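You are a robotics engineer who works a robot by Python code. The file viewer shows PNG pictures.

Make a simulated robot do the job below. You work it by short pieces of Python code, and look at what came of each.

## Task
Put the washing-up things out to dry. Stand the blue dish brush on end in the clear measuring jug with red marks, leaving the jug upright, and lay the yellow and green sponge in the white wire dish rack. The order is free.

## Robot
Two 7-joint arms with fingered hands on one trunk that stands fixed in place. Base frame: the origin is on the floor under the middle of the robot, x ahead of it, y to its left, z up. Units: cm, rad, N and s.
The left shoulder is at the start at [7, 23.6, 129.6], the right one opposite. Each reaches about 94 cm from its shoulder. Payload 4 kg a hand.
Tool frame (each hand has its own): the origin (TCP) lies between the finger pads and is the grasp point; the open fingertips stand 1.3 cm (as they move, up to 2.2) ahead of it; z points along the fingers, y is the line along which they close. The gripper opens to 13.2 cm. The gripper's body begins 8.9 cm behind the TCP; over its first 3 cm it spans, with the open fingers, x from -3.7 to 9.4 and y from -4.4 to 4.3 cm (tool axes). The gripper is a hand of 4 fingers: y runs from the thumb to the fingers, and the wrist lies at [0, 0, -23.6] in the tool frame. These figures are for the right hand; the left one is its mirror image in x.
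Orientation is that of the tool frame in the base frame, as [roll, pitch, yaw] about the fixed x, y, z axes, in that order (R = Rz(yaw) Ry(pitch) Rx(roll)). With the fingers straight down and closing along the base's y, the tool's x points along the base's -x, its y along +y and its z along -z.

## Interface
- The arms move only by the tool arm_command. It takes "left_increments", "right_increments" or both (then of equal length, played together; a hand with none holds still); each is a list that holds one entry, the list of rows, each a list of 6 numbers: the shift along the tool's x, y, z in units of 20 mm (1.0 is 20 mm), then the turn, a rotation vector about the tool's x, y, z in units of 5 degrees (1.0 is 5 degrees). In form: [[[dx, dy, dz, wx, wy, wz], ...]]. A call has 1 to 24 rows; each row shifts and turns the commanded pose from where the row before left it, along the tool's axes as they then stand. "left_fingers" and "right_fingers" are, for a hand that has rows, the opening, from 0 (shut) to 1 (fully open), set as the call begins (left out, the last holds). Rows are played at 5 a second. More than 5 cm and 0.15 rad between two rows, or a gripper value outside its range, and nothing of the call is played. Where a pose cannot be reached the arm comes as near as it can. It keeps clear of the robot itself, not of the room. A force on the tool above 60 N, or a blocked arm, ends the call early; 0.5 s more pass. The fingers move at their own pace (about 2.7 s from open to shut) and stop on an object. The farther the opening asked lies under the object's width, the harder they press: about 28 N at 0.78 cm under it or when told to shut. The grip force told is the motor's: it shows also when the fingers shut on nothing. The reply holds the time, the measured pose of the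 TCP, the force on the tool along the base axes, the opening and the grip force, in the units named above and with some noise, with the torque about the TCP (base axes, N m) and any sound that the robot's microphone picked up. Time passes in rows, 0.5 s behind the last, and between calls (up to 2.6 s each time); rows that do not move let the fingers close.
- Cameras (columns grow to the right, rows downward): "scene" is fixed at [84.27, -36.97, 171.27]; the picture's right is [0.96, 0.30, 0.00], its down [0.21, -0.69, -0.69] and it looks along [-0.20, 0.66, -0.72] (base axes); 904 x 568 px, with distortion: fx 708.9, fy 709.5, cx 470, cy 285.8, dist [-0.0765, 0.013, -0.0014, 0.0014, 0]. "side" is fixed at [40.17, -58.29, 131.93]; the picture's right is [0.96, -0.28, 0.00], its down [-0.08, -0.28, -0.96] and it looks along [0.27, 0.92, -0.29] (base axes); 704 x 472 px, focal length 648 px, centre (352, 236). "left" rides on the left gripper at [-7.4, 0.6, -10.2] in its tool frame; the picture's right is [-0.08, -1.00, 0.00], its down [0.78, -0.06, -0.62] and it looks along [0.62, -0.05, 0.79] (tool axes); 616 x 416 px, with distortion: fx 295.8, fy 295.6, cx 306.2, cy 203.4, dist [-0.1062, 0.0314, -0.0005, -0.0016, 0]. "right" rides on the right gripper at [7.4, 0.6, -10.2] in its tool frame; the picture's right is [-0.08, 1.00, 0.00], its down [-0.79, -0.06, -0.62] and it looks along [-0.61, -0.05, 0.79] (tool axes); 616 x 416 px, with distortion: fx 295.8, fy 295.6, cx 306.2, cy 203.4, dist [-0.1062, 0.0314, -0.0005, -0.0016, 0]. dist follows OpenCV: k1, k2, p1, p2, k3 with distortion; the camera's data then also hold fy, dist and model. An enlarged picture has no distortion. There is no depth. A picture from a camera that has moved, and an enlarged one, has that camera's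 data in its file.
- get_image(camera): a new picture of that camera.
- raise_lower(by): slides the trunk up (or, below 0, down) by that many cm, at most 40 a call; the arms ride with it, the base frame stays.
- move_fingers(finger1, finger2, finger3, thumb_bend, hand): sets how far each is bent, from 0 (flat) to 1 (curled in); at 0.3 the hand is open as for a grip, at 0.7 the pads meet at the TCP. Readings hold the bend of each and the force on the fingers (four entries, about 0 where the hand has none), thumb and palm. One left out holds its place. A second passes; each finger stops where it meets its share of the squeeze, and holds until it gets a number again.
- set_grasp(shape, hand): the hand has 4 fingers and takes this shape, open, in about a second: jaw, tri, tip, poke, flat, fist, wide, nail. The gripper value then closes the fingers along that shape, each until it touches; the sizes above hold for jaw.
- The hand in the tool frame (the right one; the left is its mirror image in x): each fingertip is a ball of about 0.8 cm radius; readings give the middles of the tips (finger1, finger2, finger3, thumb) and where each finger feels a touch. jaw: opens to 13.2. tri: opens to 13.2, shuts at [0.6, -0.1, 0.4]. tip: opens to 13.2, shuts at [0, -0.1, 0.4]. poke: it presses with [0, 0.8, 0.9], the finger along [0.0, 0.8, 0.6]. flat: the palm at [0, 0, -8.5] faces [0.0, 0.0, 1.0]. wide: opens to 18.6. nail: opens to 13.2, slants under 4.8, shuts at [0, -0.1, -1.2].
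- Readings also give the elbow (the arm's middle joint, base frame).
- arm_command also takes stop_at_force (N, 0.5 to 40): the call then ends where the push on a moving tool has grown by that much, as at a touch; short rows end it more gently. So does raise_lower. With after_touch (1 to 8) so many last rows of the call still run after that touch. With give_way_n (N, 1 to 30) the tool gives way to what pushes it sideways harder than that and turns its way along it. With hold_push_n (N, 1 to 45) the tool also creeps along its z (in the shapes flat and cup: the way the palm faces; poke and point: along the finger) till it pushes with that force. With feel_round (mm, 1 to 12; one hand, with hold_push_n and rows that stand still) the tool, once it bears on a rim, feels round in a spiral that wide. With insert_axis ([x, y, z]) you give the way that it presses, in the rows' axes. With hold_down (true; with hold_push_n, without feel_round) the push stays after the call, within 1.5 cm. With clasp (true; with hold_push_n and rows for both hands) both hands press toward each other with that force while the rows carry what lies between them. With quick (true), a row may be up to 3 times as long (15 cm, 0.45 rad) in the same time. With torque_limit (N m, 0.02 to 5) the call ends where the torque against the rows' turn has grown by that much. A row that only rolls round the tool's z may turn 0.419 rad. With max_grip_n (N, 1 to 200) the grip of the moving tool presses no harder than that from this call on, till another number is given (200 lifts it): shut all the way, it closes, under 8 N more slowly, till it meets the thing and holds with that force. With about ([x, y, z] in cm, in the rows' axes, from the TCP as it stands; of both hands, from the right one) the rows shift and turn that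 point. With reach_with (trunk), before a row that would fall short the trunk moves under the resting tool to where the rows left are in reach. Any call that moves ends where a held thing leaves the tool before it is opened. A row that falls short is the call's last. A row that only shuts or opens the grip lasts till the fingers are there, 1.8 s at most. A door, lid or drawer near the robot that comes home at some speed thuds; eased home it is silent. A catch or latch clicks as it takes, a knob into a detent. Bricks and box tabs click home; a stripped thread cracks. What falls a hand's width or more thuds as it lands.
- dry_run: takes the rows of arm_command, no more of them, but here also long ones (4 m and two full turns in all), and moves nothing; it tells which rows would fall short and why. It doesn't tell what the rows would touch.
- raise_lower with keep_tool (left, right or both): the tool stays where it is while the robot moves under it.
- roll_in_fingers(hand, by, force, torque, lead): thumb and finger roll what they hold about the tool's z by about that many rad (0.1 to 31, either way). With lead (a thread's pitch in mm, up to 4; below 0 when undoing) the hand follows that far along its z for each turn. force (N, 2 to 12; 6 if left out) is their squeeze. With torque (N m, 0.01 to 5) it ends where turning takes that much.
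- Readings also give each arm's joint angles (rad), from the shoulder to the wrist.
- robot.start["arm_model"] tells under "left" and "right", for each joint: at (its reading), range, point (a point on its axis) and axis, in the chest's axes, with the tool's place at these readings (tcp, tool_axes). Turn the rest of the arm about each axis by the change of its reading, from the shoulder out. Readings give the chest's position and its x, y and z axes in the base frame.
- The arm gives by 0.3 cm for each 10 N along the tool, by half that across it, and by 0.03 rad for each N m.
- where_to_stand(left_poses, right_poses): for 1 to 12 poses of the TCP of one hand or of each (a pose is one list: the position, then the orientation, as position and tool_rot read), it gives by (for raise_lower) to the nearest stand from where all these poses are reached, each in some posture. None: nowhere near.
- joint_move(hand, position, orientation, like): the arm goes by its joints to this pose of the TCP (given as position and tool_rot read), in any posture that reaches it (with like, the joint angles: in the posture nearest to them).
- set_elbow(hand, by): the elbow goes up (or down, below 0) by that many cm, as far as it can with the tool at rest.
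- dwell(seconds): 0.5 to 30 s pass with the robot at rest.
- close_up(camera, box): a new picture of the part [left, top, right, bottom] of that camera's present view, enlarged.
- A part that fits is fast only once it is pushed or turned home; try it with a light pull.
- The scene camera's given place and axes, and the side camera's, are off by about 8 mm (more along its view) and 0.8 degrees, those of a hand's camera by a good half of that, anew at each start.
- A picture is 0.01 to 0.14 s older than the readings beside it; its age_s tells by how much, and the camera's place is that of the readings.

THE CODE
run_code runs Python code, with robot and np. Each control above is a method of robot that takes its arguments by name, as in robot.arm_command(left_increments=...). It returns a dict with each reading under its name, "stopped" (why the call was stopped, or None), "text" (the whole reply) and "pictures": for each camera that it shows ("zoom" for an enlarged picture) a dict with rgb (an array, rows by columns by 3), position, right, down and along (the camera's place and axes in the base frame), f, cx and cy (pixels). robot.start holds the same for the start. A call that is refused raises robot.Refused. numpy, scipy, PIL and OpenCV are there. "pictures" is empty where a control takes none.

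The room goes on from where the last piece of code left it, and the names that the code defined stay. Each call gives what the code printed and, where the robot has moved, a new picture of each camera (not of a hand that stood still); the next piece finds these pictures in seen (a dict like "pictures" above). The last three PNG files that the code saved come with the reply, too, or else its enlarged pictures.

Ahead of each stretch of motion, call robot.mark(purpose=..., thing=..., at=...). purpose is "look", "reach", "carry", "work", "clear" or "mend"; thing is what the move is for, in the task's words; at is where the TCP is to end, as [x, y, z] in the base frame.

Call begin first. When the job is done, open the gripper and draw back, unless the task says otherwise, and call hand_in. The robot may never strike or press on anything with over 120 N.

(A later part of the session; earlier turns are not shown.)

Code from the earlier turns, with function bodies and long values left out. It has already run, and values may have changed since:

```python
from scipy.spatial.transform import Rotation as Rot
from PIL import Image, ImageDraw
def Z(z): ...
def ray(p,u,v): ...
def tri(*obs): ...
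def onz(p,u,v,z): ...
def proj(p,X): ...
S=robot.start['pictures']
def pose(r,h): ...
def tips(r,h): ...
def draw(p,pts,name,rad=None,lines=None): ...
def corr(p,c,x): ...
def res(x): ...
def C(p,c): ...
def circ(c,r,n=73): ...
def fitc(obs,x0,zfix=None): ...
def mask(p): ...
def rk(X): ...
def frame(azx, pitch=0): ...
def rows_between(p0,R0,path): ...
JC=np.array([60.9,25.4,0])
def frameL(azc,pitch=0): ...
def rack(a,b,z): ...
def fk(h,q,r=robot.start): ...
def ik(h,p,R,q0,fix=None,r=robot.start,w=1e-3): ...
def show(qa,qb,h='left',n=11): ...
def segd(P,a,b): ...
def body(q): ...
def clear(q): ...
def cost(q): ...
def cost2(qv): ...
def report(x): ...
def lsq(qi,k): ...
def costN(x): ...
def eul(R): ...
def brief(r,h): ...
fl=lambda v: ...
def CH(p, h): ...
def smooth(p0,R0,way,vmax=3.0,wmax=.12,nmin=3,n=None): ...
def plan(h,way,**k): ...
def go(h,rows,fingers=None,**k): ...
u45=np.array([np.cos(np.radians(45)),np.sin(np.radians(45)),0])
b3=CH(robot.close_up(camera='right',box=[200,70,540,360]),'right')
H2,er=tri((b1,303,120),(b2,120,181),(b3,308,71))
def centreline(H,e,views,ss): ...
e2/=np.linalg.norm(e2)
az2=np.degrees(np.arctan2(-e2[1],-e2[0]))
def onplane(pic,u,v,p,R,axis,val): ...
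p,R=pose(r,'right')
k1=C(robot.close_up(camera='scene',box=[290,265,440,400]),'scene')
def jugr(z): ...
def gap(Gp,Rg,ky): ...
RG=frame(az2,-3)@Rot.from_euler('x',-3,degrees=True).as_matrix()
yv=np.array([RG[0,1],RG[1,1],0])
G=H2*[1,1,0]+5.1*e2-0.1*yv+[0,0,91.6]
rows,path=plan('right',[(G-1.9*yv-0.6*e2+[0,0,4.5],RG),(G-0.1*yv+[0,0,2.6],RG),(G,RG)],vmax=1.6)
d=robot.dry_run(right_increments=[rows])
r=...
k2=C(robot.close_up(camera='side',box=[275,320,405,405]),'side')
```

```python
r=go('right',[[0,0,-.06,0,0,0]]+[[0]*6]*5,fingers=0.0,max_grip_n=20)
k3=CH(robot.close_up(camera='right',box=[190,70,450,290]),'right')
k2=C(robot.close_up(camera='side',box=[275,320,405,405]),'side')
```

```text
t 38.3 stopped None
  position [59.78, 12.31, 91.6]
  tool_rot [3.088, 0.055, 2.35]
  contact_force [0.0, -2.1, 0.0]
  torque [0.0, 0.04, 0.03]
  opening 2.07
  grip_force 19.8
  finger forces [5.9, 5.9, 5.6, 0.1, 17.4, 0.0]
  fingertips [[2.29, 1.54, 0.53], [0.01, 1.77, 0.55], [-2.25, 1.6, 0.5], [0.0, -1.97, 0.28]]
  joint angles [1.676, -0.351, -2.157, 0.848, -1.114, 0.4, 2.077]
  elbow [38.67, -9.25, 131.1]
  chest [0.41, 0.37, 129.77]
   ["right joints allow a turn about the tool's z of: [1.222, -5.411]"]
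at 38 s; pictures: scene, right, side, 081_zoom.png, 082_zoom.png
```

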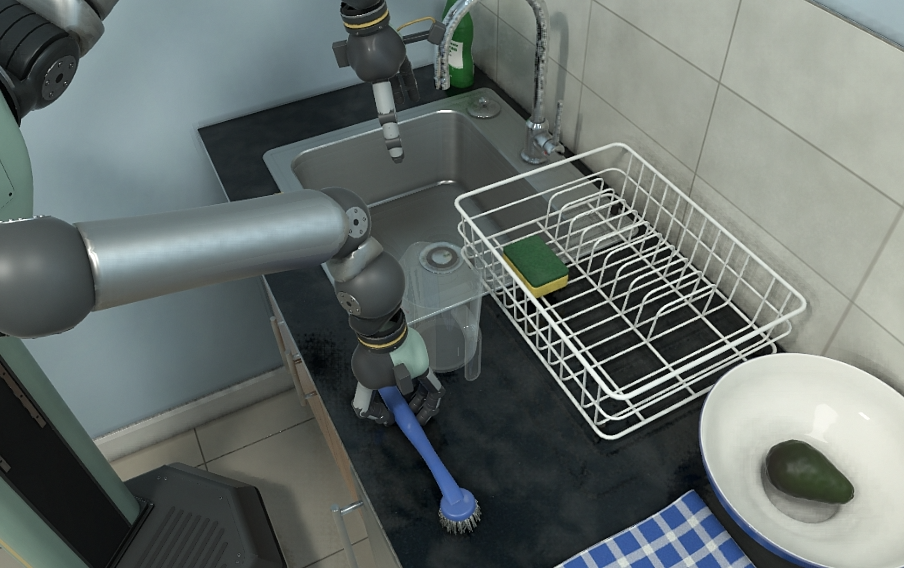

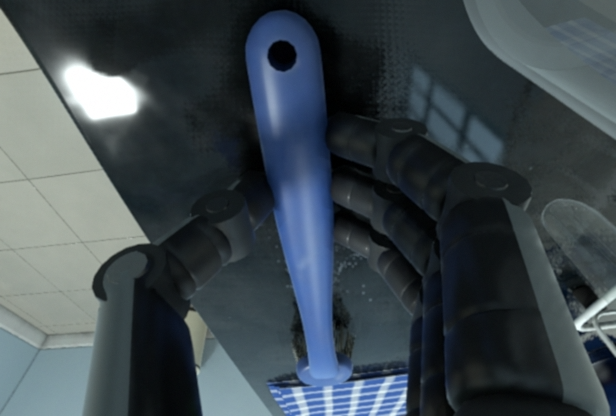

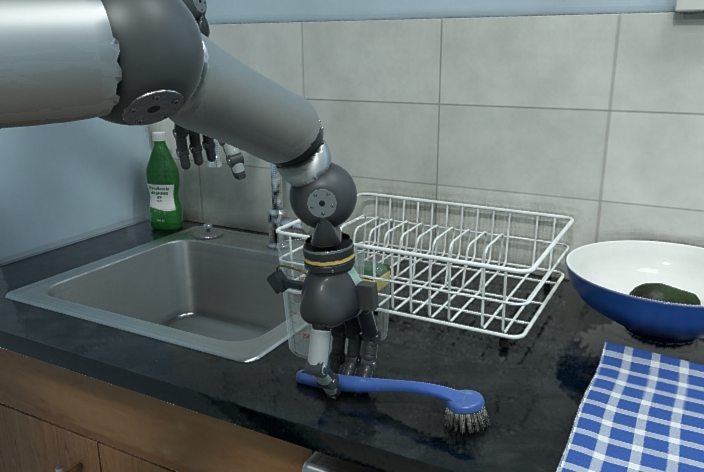

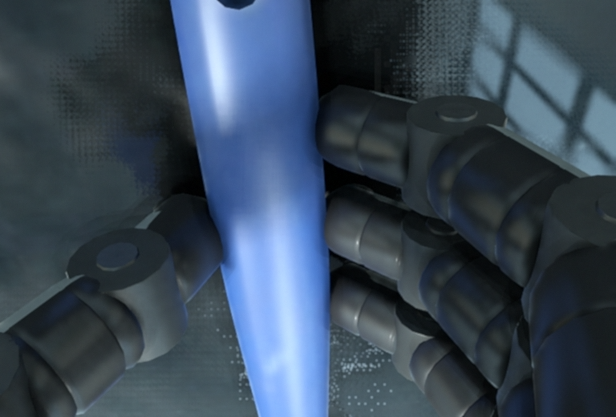

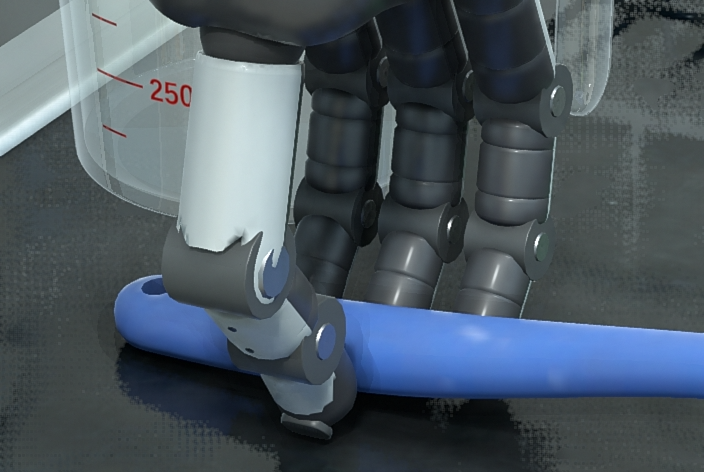

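```python
p,R=pose(r,'right')
n2=np.array([-e2[1],e2[0],0])
hc=np.array([71.3,.8,0])
Wpts={'bristle':circ(hc+[0,0,90.05],2.85,25),'head':np.vstack([circ(hc+[0,0,93.3],2.25,25),circ(hc+[0,0,92.4],2.3,25)]),
'handle':np.array([H2*[1,1,0]+s*e2+[0,0,z+dz] for s,z,t in[(-1,90.6,.5),(2.5,90.85,.85),(5.5,91.2,.95),(7.5,91.55,.9),(8.5,91.75,.85),(9.5,92,.8),(10.5,92.2,.75),(12.5,92.65,.65),(16.5,93.2,.65)] for dz in(-t,t)])}
BP={k:(v-p)@R for k,v in Wpts.items()};BP['fingers']=np.array([[-2.3,1.7,.5],[-2.3,3.4,-1.4],[-2.3,4.7,-4.6],[-5.3,0,-10.5],[0,-2,.3]])
Rrel=frame(az2,0).T@R
def placeR(az,L):return frame(az,90-L)@Rrel
def info(pp,RR,u):
    for k,v in BP.items():
        W=v@RR.T+pp;rad=np.hypot(W[:,0]-60.9,W[:,1]-25.4)
        if k in('bristle','head'):print(' ',k,'zmin %.2f'%W[:,2].min(),'wall gap %.2f'%(jugr(W[:,2])-.2-rad).min(),'u',((W-JC)@u).min().round(2),((W-JC)@u).max().round(2))
        else:print(' ',k,[(round(a,1),round(b,1)) for a,b in zip(rad,W[:,2])])
RP=placeR(45,19);PF=JC+5.6*u45;PF[2]=90.3-(BP['bristle']@RP.T)[:,2].min();print(PF);info(PF,RP,u45)
PU=PF+[0,0,17.5]-.5*u45
RM=R@Rot.from_rotvec(.55*Rot.from_matrix(R.T@RP).as_rotvec()).as_matrix()
rows,path=plan('right',[(p-.8*yv+[0,0,5],R),(p-1.8*yv+[0,0,13],R@Rot.from_rotvec(.1*Rot.from_matrix(R.T@RP).as_rotvec()).as_matrix()),([59.5,15,121],RM),(PU,RP)],vmax=3,wmax=.115)
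for a,b in path:
    W=np.vstack([BP['bristle'],BP['head']])@b.T+a;print(a,'head',W.mean(0),'zmin %.1f'%W[:,2].min(),'rmin %.1f'%np.hypot(W[:,0]-60.9,W[:,1]-25.4).min())
print(robot.dry_run(right_increments=[rows])['text'])
print(robot.dry_run(right_increments=[rows_between(p,R,path[3::4]+[(PU,RP),(PF,RP),(PF-14*u45+[0,0,6],RP)])])['text'])
```

```text
[ 64.86  29.36 108.9 ]
  bristle zmin 90.30 wall gap 1.61 u 0.84 2.69
  head zmin 91.59 wall gap 2.37 u -2.04 0.29
  handle [(np.float64(9.0), np.float64(114.3)), (np.float64(8.1), np.float64(114.6)), (np.float64(8.0), np.float64(110.9)), (np.float64(6.4), np.float64(111.5)), (np.float64(6.8), np.float64(108.2)), (np.float64(5.0), np.float64(108.8)), (np.float64(5.8), np.float64(106.4)), (np.float64(4.0), np.float64(107.0)), (np.float64(5.2), np.float64(105.6)), (np.float64(3.6), np.float64(106.1)), (np.float64(4.6), np.float64(104.7)), (np.float64(3.1), np.float64(105.2)), (np.float64(4.0), np.float64(103.8)), (np.float64(2.6), np.float64(104.3)), (np.float64(2.8), np.float64(102.1)), (np.float64(1.6), np.float64(102.6)), (np.float64(1.0), np.float64(98.5)), (np.float64(0.2), np.float64(98.9))]
  fingers [(np.float64(5.4), np.float64(106.6)), (np.float64(4.7), np.float64(107.3)), (np.float64(4.4), np.float64(108.6)), (np.float64(6.1), np.float64(107.9)), (np.float64(6.3), np.float64(108.8))]
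rows 22 max step 3.05 cm 0.122 rad
[59.7  12.23 92.26] head [71.32  0.72 92.57] zmin 90.7 rmin 23.9
[59.47 12.   94.23] head [71.09  0.49 94.54] zmin 92.7 rmin 24.1
[59.16 11.69 97.13] head [70.77  0.17 97.43] zmin 95.6 rmin 24.2
[ 58.83  11.35 100.14] head [ 70.02  -0.57 100.03] zmin 98.1 rmin 24.6
[ 58.56  11.09 103.07] head [ 68.99  -1.48 102.19] zmin 100.0 rmin 25.0
[ 58.51  11.06 105.69] head [ 68.15  -2.06 104.  ] zmin 101.7 rmin 25.3
[ 58.55  11.22 108.25] head [ 67.29  -2.36 105.66] zmin 103.2 rmin 25.3
[ 58.63  11.55 110.8 ] head [ 66.33  -2.41 107.16] zmin 104.5 rmin 25.0
[ 58.74  12.02 113.25] head [ 65.31  -2.18 108.46] zmin 105.7 rmin 24.6
[ 58.89  12.61 115.54] head [ 64.25  -1.64 109.54] zmin 106.6 rmin 23.8
[ 59.05  13.28 117.6 ] head [ 63.2   -0.8  110.37] zmin 107.3 rmin 22.9
[ 59.24  14.02 119.35] head [ 62.21   0.31 110.93] zmin 107.8 rmin 21.7
[ 59.45  14.81 120.73] head [ 61.31   1.65 111.19] zmin 108.0 rmin 20.3
[ 59.71  15.71 121.8 ] head [ 60.55   3.25 111.24] zmin 107.9 rmin 18.7
[ 60.11  16.94 122.83] head [ 60.     5.34 111.3 ] zmin 108.0 rmin 16.7
[ 60.64  18.47 123.79] head [ 59.66   7.86 111.38] zmin 108.0 rmin 14.2
[ 61.28  20.25 124.65] head [ 59.5   10.78 111.44] zmin 108.1 rmin 11.3
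[ 62.01  22.26 125.38] head [ 59.54  14.04 111.46] zmin 108.1 rmin 8.1
[ 62.82  24.45 125.94] head [ 59.75  17.58 111.41] zmin 108.1 rmin 4.7
[ 63.69  26.79 126.29] head [ 60.13  21.36 111.27] zmin 108.0 rmin 1.0
[ 64.3   28.44 126.39] head [ 60.48  24.04 111.11] zmin 107.9 rmin 0.4
[ 64.51  29.01 126.4 ] head [ 60.61  24.95 111.04] zmin 107.8 rmin 0.2
every row is in reach
right fingertips at the last pose, as now bent (base frame): [[66.4, 28.4, 128.6], [65.8, 27.7, 126.4], [65.1, 27.2, 124.3], [63.2, 30.4, 126.5]]
every row is in reach
right fingertips at the last pose, as now bent (base frame): [[56.8, 18.9, 117.1], [56.3, 18.2, 114.9], [55.6, 17.7, 112.8], [53.6, 20.8, 115.0]]
at 38 s; pictures: scene, side
```

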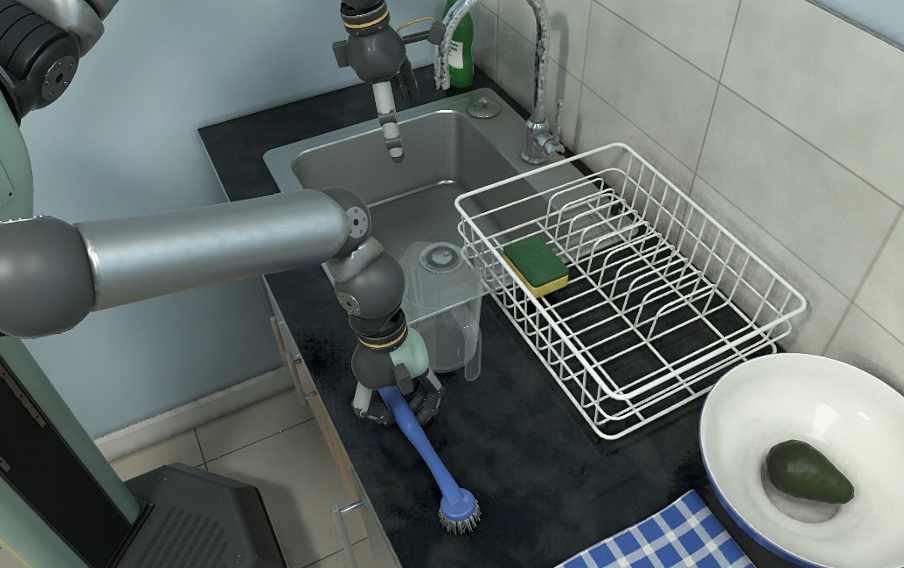

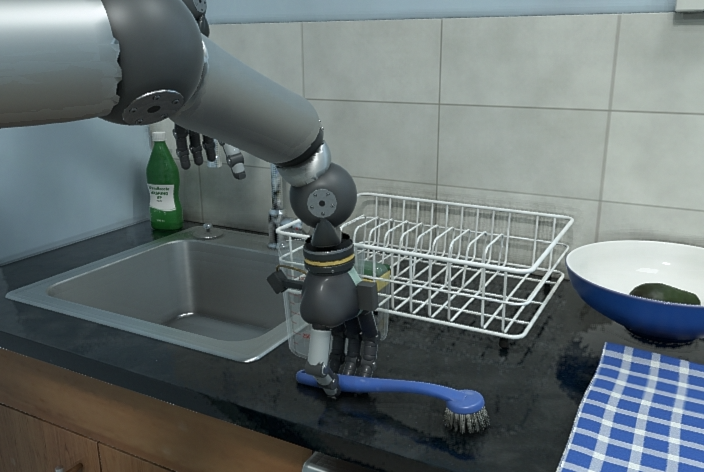

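```python
robot.mark(purpose='carry',thing='blue dish brush',at=fl(PF))
r=go('right',rows)
p,R=pose(r,'right')
L=[BP['bristle']@R.T+p,BP['head'][:25]@R.T+p,BP['handle'][::2]@R.T+p,BP['handle'][1::2]@R.T+p,circ([60.9,25.4,104.7],5.95),circ([60.9,25.4,90],5.0)]
m1=C(robot.close_up(camera='scene',box=[330,120,560,390]),'scene');draw(m1,None,'a1.png',lines=L)
m2=C(robot.close_up(camera='side',box=[230,20,430,280]),'side');draw(m2,None,'a2.png',lines=L)
m3=CH(robot.close_up(camera='right',box=[160,150,460,416]),'right');draw(m3,None,'a3.png',lines=L[:2])
```

```text
t 43.3 stopped None
  position [64.53, 28.62, 126.63]
  tool_rot [3.093, -1.184, 0.78]
  contact_force [-0.3, 0.5, -0.6]
  torque [0.0, -0.05, 0.02]
  opening 2.05
  grip_force 20.3
  finger forces [5.9, 5.9, 5.7, 0.1, 17.3, 0.1]
  fingertips [[2.29, 1.54, 0.53], [0.01, 1.77, 0.55], [-2.25, 1.6, 0.5], [0.0, -1.97, 0.28]]
  joint angles [1.141, -0.215, -0.77, 1.459, -0.759, -1.044, 2.766]
  elbow [38.37, -13.99, 117.82]
  chest [0.39, 0.32, 129.68]
   ["right joints allow a turn about the tool's z of: [0.524, -4.887]"]
at 43 s; pictures: scene, right, side, a1.png, a2.png, a3.png
```

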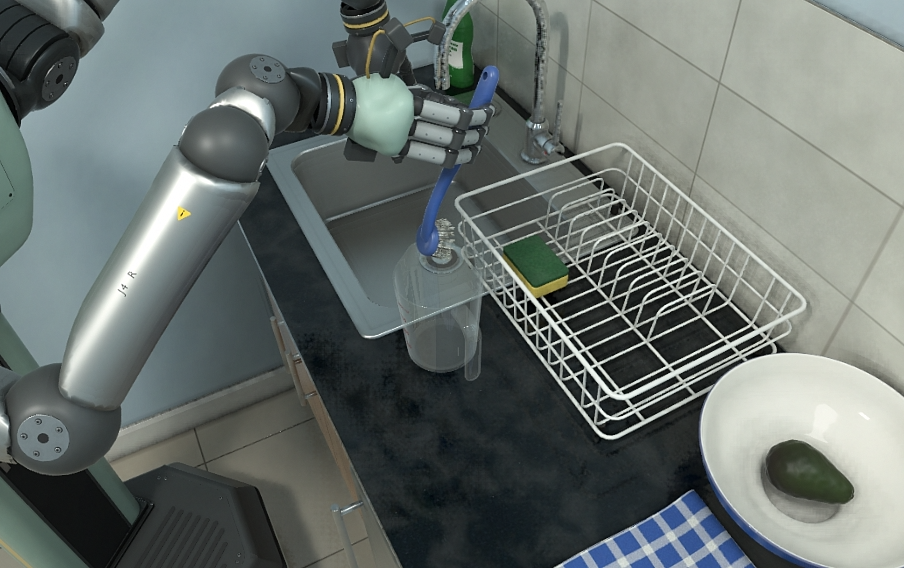

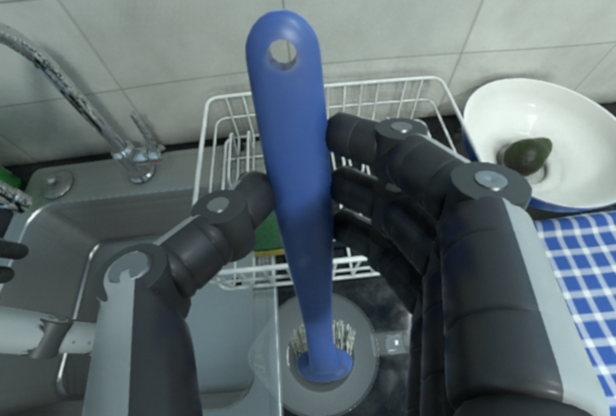

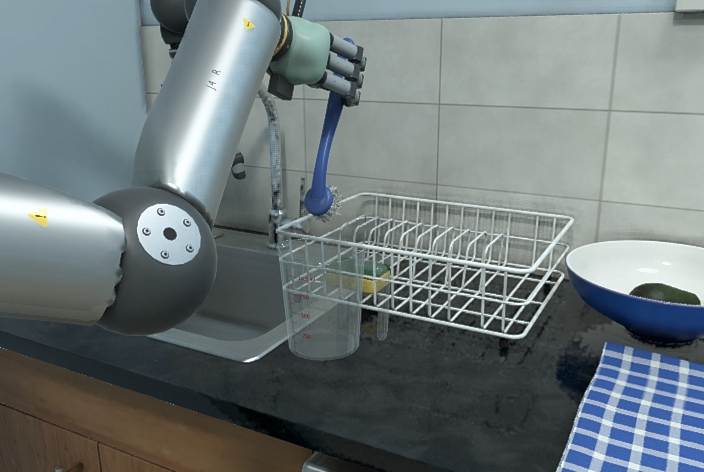

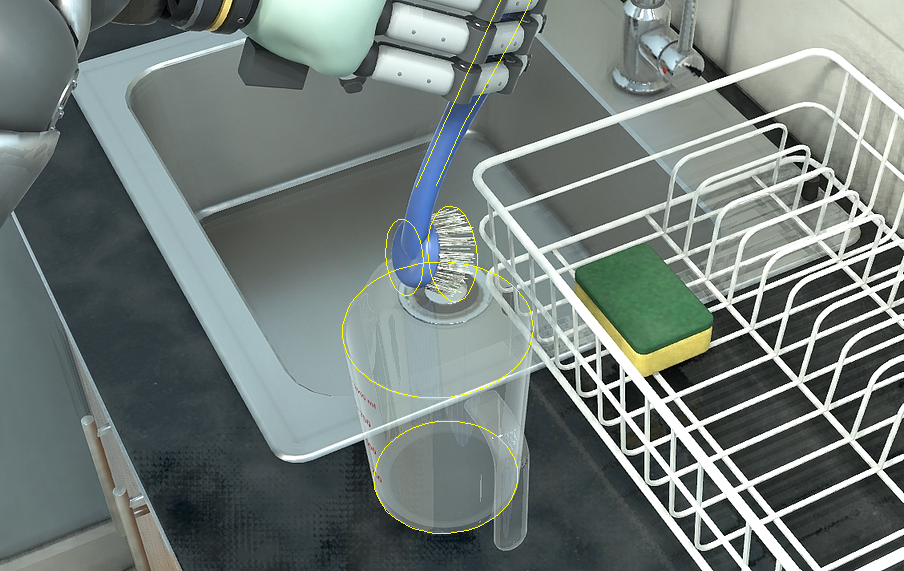

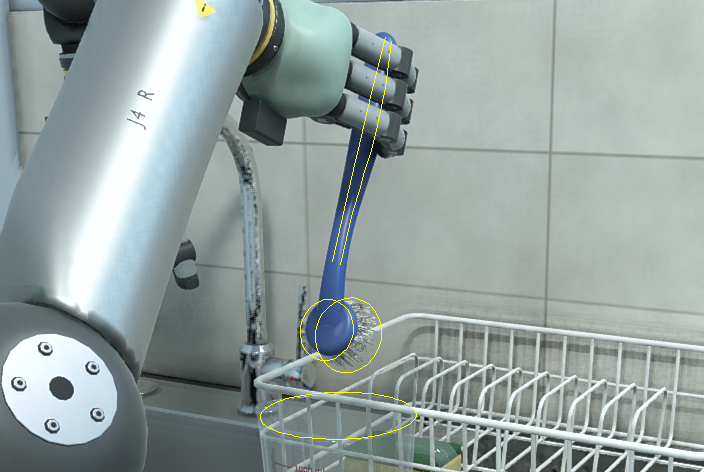

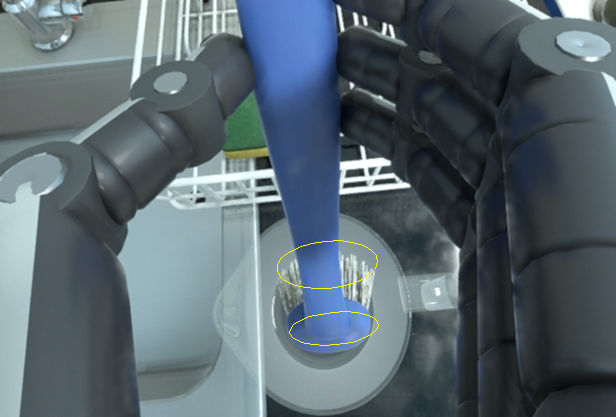

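```python
PF=JC+5.9*u45+[0,0,108.9]
rows,path=plan('right',[(PF+[0,0,10]-.4*u45,RP),(PF+[0,0,1.5],RP)],vmax=2.2)
d=robot.dry_run(right_increments=[rows]);print(d['text'])
r=go('right',rows)
if not r['stopped'] and np.linalg.norm(r['right_contact_force'])<2.5:
    p,R=pose(r,'right')
    path=[(p+(PF+[0,0,-.4]-p)*t,R) for t in np.linspace(1/7,1,7)]
    r=go('right',rows_between(p,R,path),stop_at_force=2.0)
m1=C(robot.close_up(camera='scene',box=[360,180,540,390]),'scene')
m2=C(robot.close_up(camera='side',box=[250,160,420,370]),'side')
```

```text
rows 10 max step 2.08 cm 0.001 rad
every row is in reach
right fingertips at the last pose, as now bent (base frame): [[66.9, 29.4, 112.4], [66.3, 28.8, 110.2], [65.7, 28.3, 108.1], [63.7, 31.4, 110.2]]
t 45.5 stopped None
  position [64.87, 29.67, 110.29]
  tool_rot [3.109, -1.19, 0.762]
  contact_force [-0.7, 0.0, -1.1]
  torque [-0.01, -0.04, -0.01]
  opening 2.05
  grip_force 20.1
  finger forces [5.8, 5.9, 5.6, 0.1, 17.3, 0.1]
  fingertips [[2.29, 1.54, 0.53], [0.01, 1.77, 0.55], [-2.25, 1.6, 0.5], [0.0, -1.97, 0.28]]
  joint angles [0.981, -0.077, -1.129, 1.436, -0.253, -0.841, 2.571]
  elbow [36.2, -18.08, 111.31]
  chest [0.47, 0.26, 129.54]
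   ["right joints allow a turn about the tool's z of: [0.873, -3.491]"]
t 47.2 stopped None
  position [65.17, 29.69, 108.66]
  tool_rot [3.114, -1.189, 0.759]
  contact_force [0.2, -0.2, -1.1]
  torque [0.01, 0.01, 0.0]
  opening 2.05
  grip_force 19.9
  finger forces [5.8, 5.8, 5.6, 0.0, 17.2, 0.1]
  fingertips [[2.29, 1.54, 0.53], [0.01, 1.77, 0.55], [-2.25, 1.6, 0.5], [0.0, -1.97, 0.28]]
  joint angles [0.965, -0.072, -1.155, 1.414, -0.211, -0.812, 2.55]
  elbow [35.77, -18.06, 111.17]
  chest [0.48, 0.26, 129.54]
   ["right joints allow a turn about the tool's z of: [1.047, -3.491]"]
at 47 s; pictures: scene, right, side, 095_zoom.png, 096_zoom.png
```

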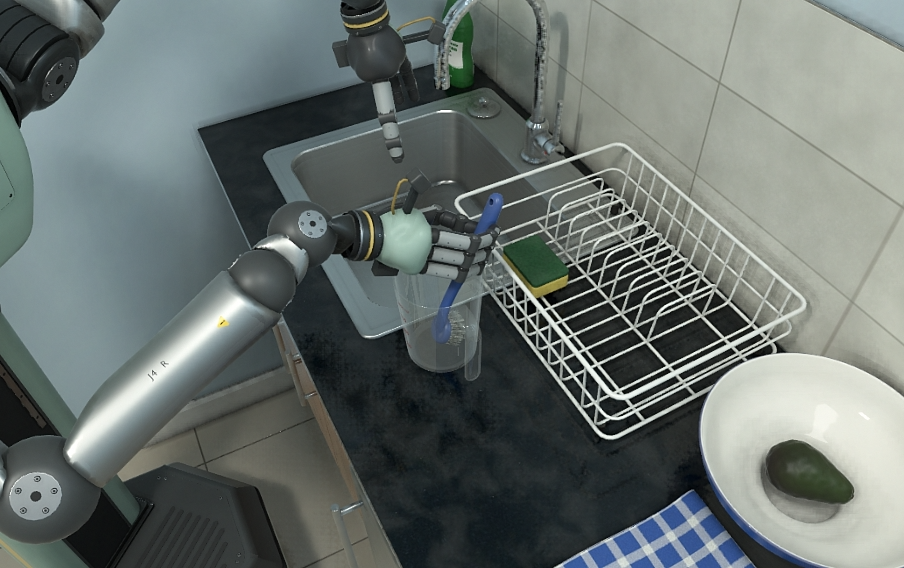

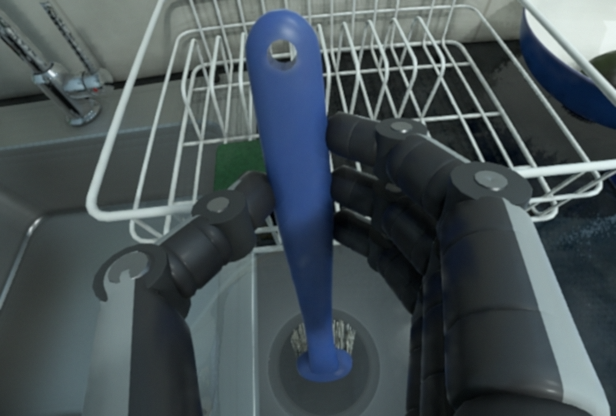

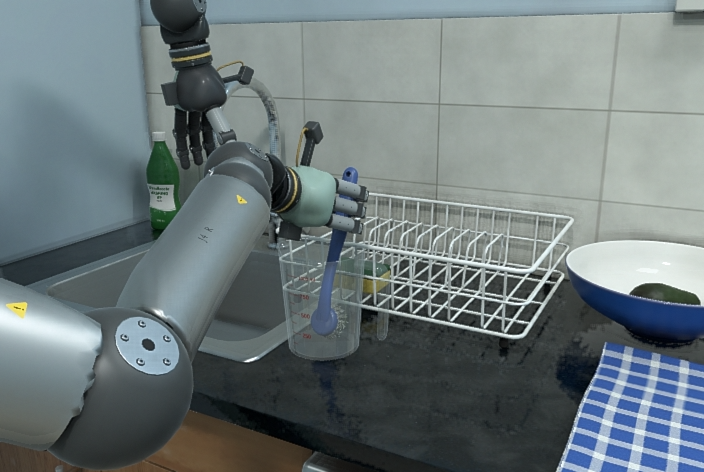

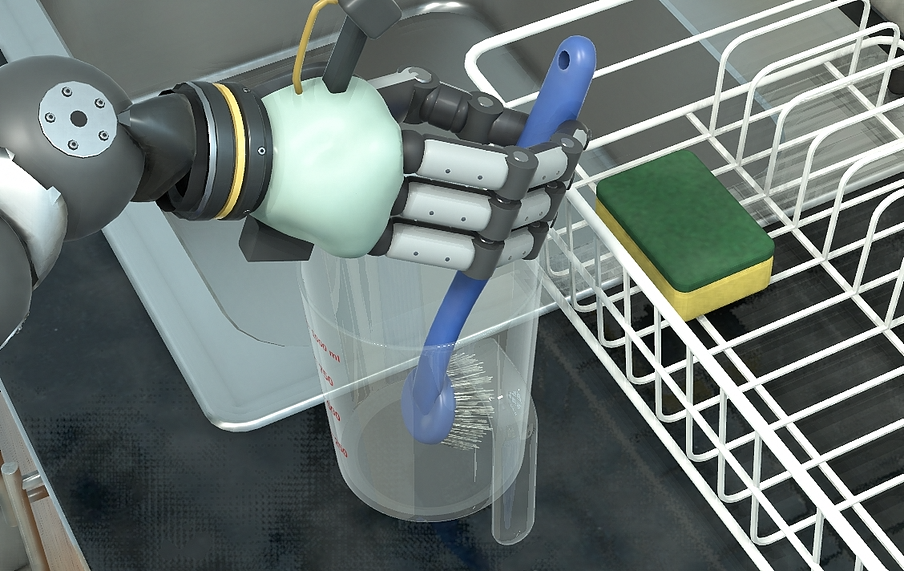

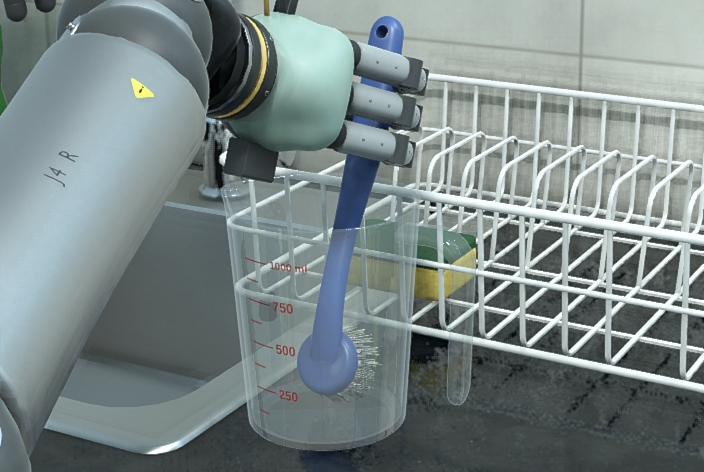

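```python
p,R=pose(r,'right');info(p,R,u45)
L=[BP['bristle']@R.T+p,BP['head'][:25]@R.T+p,circ([60.9,25.4,104.7],5.95),circ([60.9,25.4,90],5.0)]
m1=C(robot.close_up(camera='scene',box=[400,295,490,380]),'scene');draw(m1,None,'a1.png',lines=L)
m2=C(robot.close_up(camera='side',box=[280,290,375,365]),'side');draw(m2,None,'a2.png',lines=L)
m3=C(robot.close_up(camera='side',box=[275,200,385,270]),'side');draw(m3,None,'a3.png',lines=L)
```

```text
bristle zmin 90.04 wall gap 1.25 u 1.38 3.21
  head zmin 91.31 wall gap 2.58 u -1.5 0.81
  handle [(np.float64(9.5), np.float64(114.1)), (np.float64(8.5), np.float64(114.4)), (np.float64(8.4), np.float64(110.7)), (np.float64(6.8), np.float64(111.3)), (np.float64(7.2), np.float64(107.9)), (np.float64(5.4), np.float64(108.6)), (np.float64(6.2), np.float64(106.2)), (np.float64(4.5), np.float64(106.8)), (np.float64(5.7), np.float64(105.3)), (np.float64(4.0), np.float64(105.9)), (np.float64(5.1), np.float64(104.5)), (np.float64(3.5), np.float64(105.0)), (np.float64(4.5), np.float64(103.6)), (np.float64(3.1), np.float64(104.1)), (np.float64(3.3), np.float64(101.9)), (np.float64(2.1), np.float64(102.3)), (np.float64(1.5), np.float64(98.3)), (np.float64(0.3), np.float64(98.7))]
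  fingers [(np.float64(5.8), np.float64(106.4)), (np.float64(5.0), np.float64(107.1)), (np.float64(4.5), np.float64(108.3)), (np.float64(5.7), np.float64(107.7)), (np.float64(6.7), np.float64(108.5))]
at 47 s; pictures: a1.png, a2.png, a3.png
```

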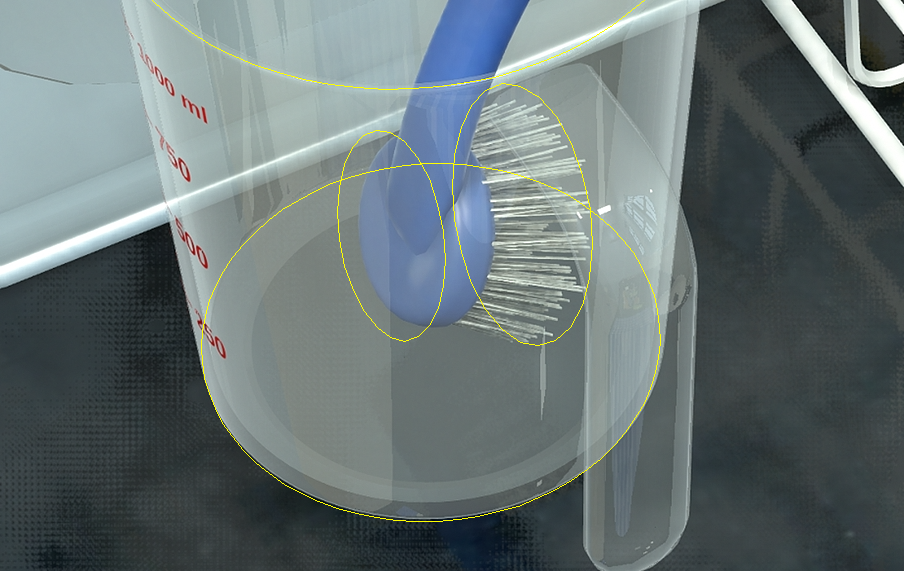

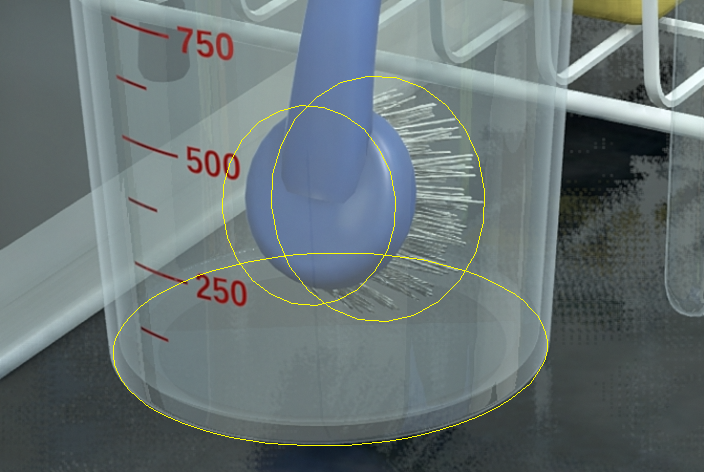

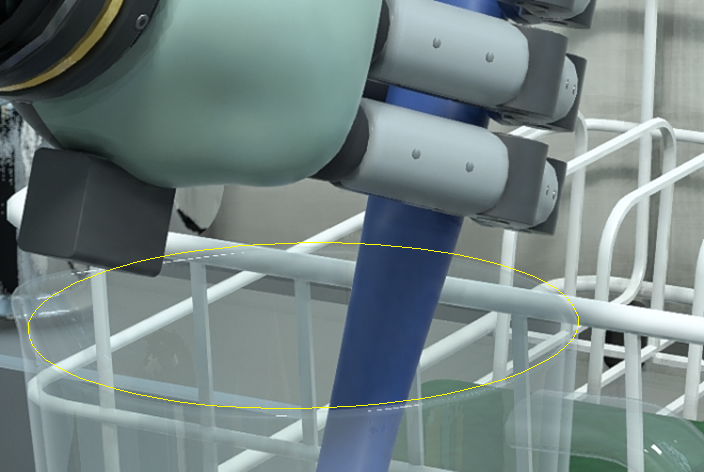

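```python
path=[(p+np.array([0,0,-.55])*t,R) for t in np.linspace(1/4,1,4)]
r=go('right',rows_between(p,R,path),stop_at_force=1.8)
```

```text
t 48.3 stopped stopped in row 3 (right hand): the force on the tool changed by as much as was asked; the commanded pose now lies on the row's line, as far along as the tool got
  position [65.22, 29.69, 108.62]
  tool_rot [3.113, -1.189, 0.761]
  contact_force [0.0, 0.5, 0.2]
  torque [0.0, -0.07, -0.05]
  opening 2.05
  grip_force 20.0
  finger forces [5.6, 5.9, 5.9, 0.0, 17.4, 0.0]
  fingertips [[2.29, 1.54, 0.53], [0.01, 1.77, 0.55], [-2.25, 1.6, 0.5], [0.0, -1.97, 0.28]]
  joint angles [0.974, -0.068, -1.168, 1.41, -0.209, -0.806, 2.564]
  elbow [36.37, -18.19, 111.35]
  chest [0.5, 0.33, 129.64]
   ["right joints allow a turn about the tool's z of: [0.873, -3.491]", "stopped in row 3 (right hand): the force on the tool changed by as much as was asked; the commanded pose now lies on the row's line, as far along as the tool got"]
at 48 s; pictures: scene, side
```

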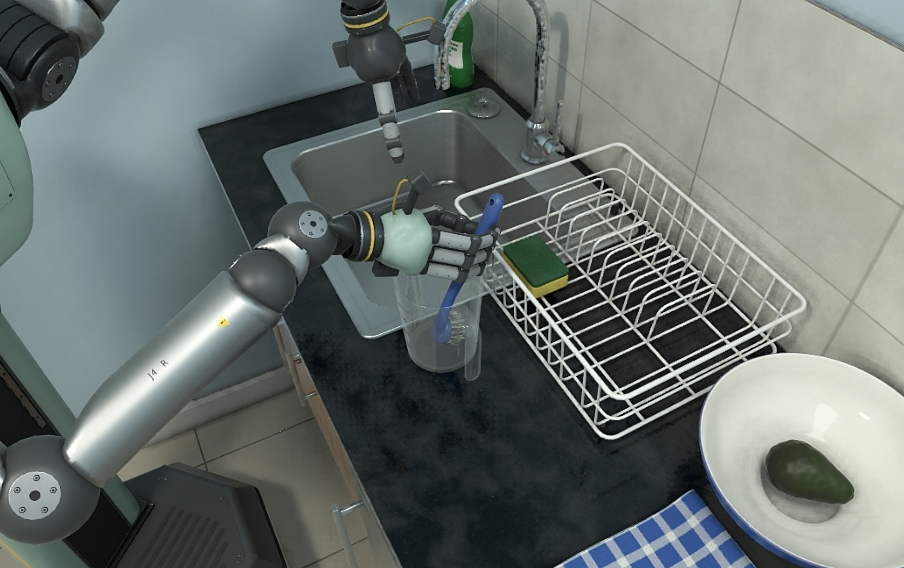

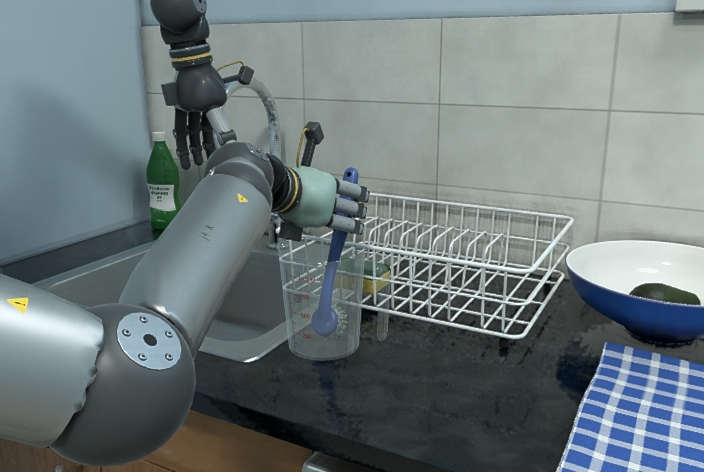

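```python
robot.mark(purpose='clear',thing='blue dish brush',at=[51,15.5,117])
r=go('right',[[0]*6],fingers=0.8)
```

```text
t 50.9 stopped None
  position [65.13, 29.67, 108.65]
  tool_rot [3.113, -1.187, 0.761]
  contact_force [-0.6, -0.2, 0.1]
  torque [-0.03, 0.0, 0.03]
  opening 10.48
  grip_force 0.0
  finger forces [0.0, 0.0, 0.0, 0.0, 0.0, 0.0]
  fingertips [[2.23, 5.99, 0.58], [0.03, 6.16, 0.49], [-2.32, 6.14, 0.5], [-0.04, -6.23, 0.26]]
  joint angles [0.972, -0.066, -1.166, 1.414, -0.211, -0.81, 2.564]
  elbow [36.37, -18.19, 111.35]
  chest [0.49, 0.33, 129.65]
   ["right joints allow a turn about the tool's z of: [0.873, -3.491]"]
at 51 s; pictures: scene, right, side
```

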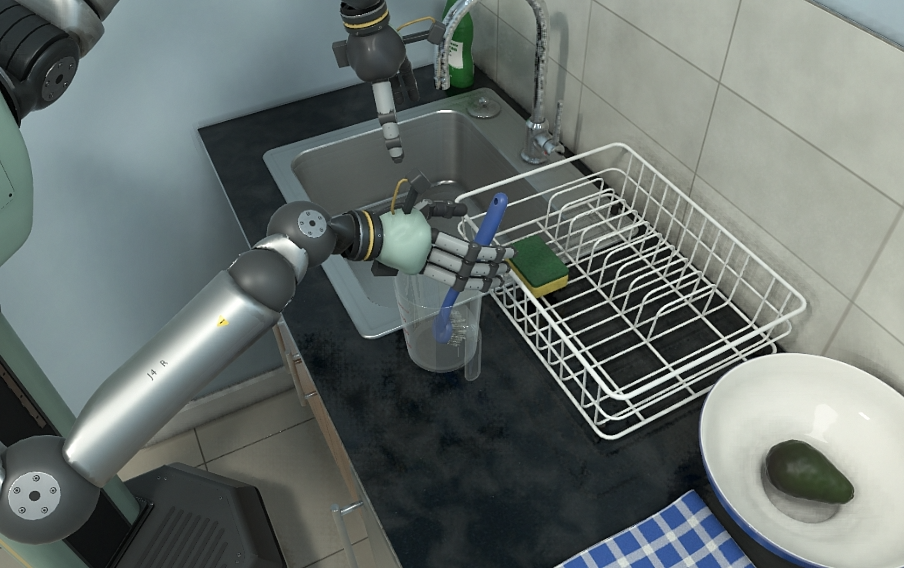

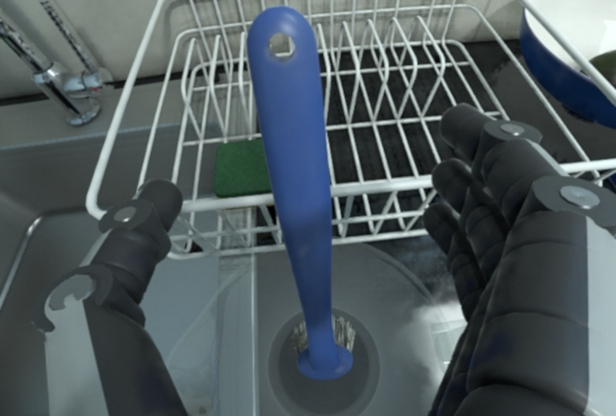

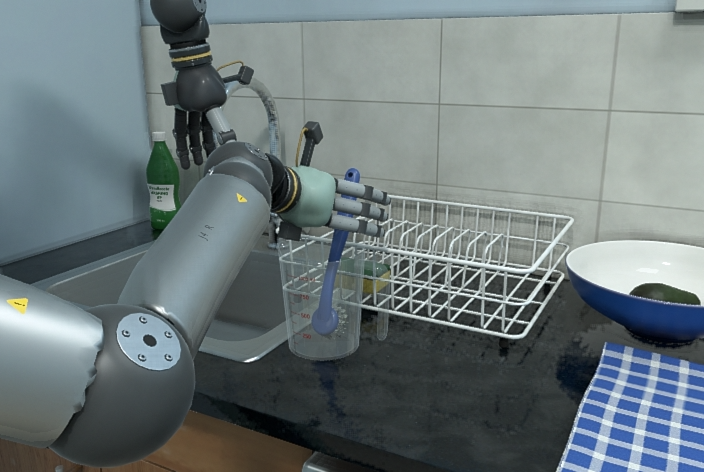

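```python
p,R=pose(r,'right')
rows,path=plan('right',[(p-7*u45+[0,0,3.5],R),([52,15,116],R)],vmax=2.8)
d=robot.dry_run(right_increments=[rows]);print(d['text'])
robot.mark(purpose='clear',thing='blue dish brush',at=[52,15,116])
if 'every row' in d['text']:r=go('right',rows,fingers=1.0)
m1=C(robot.close_up(camera='scene',box=[370,175,600,395]),'scene')
m2=C(robot.close_up(camera='side',box=[255,155,435,370]),'side')
```

```text
rows 10 max step 2.72 cm 0.000 rad
every row is in reach
right fingertips at the last pose, as now bent (base frame): [[57.0, 11.5, 117.9], [56.4, 10.7, 115.8], [55.8, 10.2, 113.7], [48.0, 19.8, 115.7]]
t 53.5 stopped None
  position [51.93, 14.98, 115.82]
  tool_rot [3.114, -1.189, 0.761]
  contact_force [0.3, -0.5, 0.2]
  torque [-0.01, 0.0, -0.01]
  opening 13.15
  grip_force 0.0
  finger forces [0.0, 0.1, 0.1, 0.0, 0.0, 0.1]
  fingertips [[2.27, 7.35, 0.44], [-0.06, 7.42, 0.53], [-2.32, 7.32, 0.52], [-0.06, -7.62, 0.27]]
  joint angles [0.445, -0.075, -0.576, 2.187, -0.89, -1.278, 2.532]
  elbow [23.94, -19.21, 99.55]
  chest [0.33, 0.26, 129.48]
   ["right joints allow a turn about the tool's z of: [0.349, -6.283]"]
at 53 s; pictures: scene, right, side, 107_zoom.png, 108_zoom.png
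```

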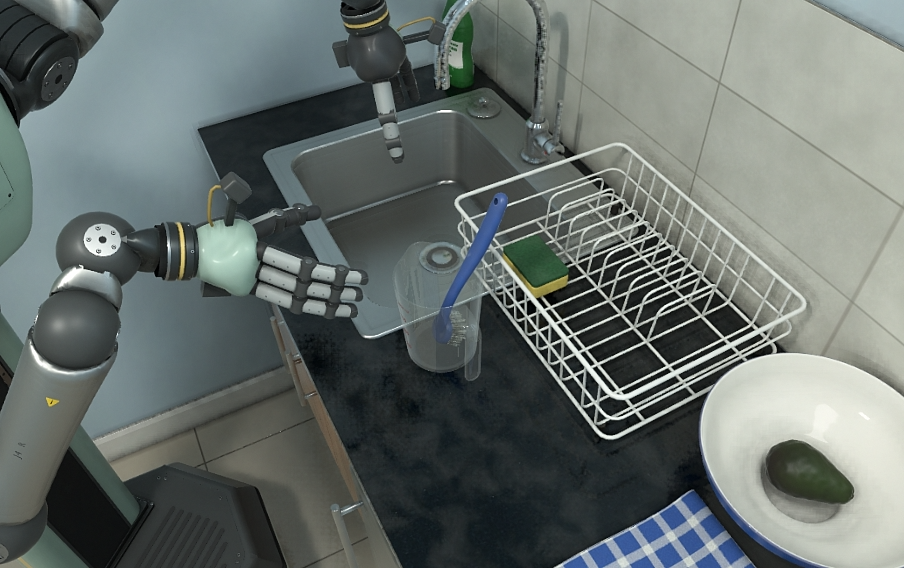

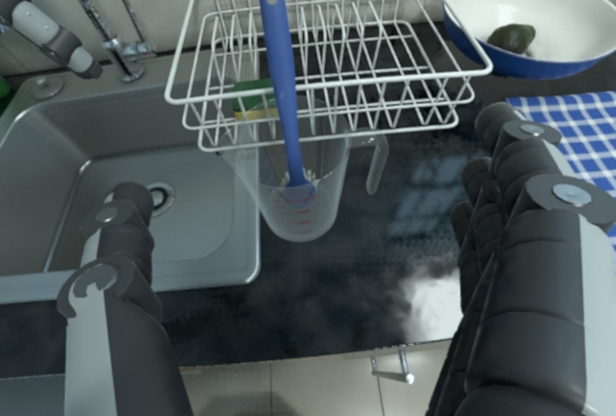

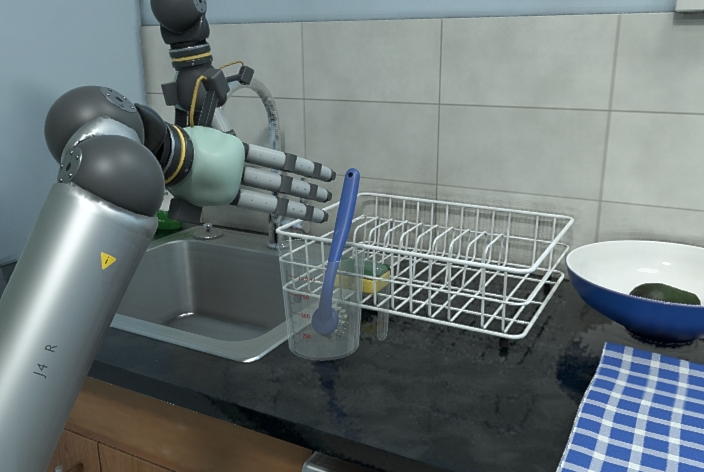

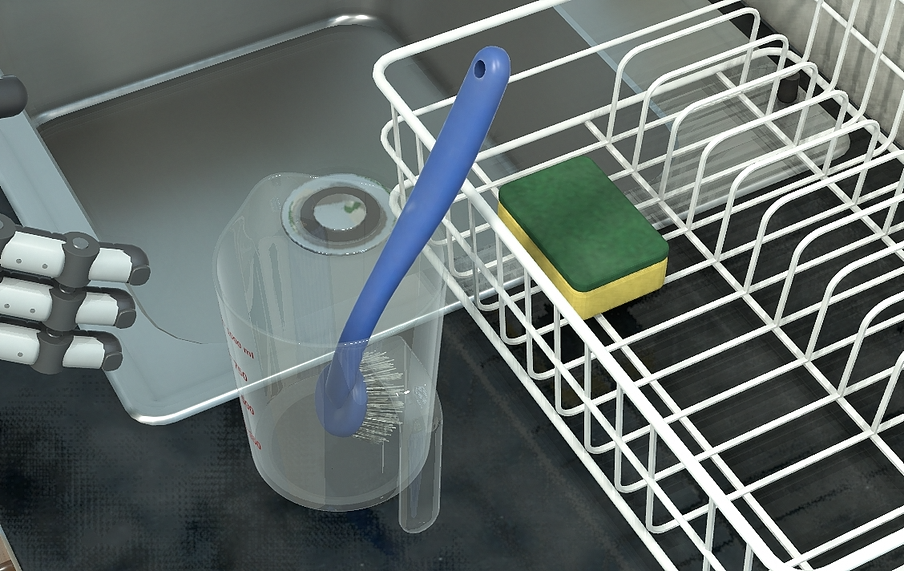

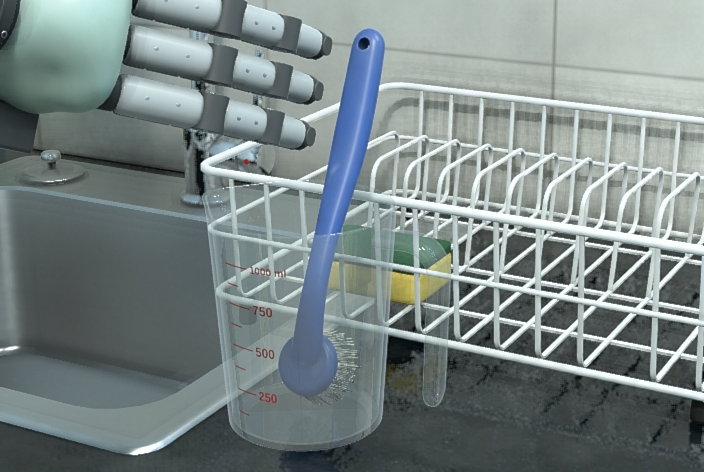

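```python
a,e1=tri((m1,480,69),(m2,364,43));b,e2_=tri((m1,338,403),(m2,308,365));v=a-b
print(a,b,e1,e2_,'lean deg',np.degrees(np.arccos(v[2]/np.linalg.norm(v))))
A=np.array(S['scene']['rgb']).astype(float);B=np.array(seen['scene']['rgb']).astype(float)
Image.fromarray(np.clip(np.abs(A-B)*3,0,255).astype('uint8')).save('a1.png')
```

```text
[ 66.85  31.67 113.52] [61.01 25.03 93.82] [0.03 0.03] [0.03 0.03] lean deg 24.15432845768422
at 53 s; pictures: a1.png
```

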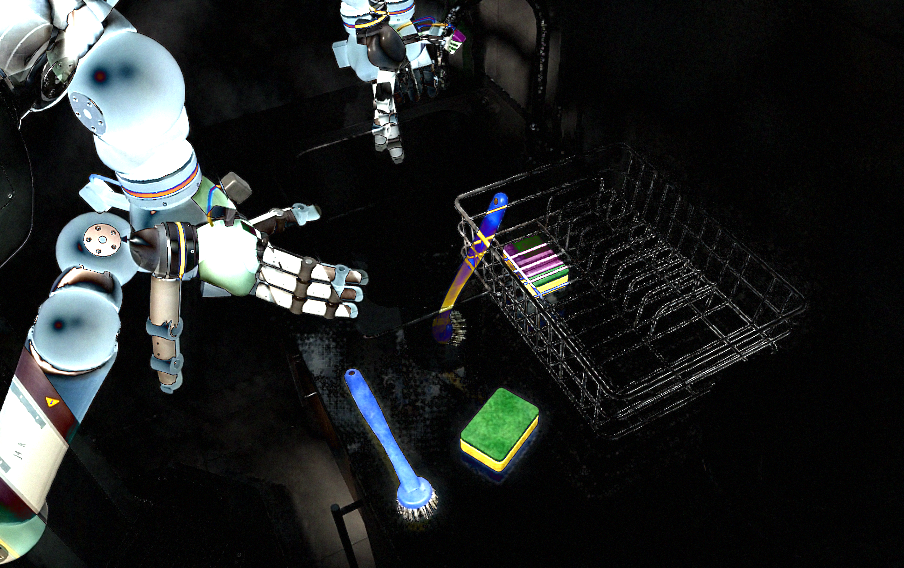

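Request:
hand_in()

```text
Handed in.
```

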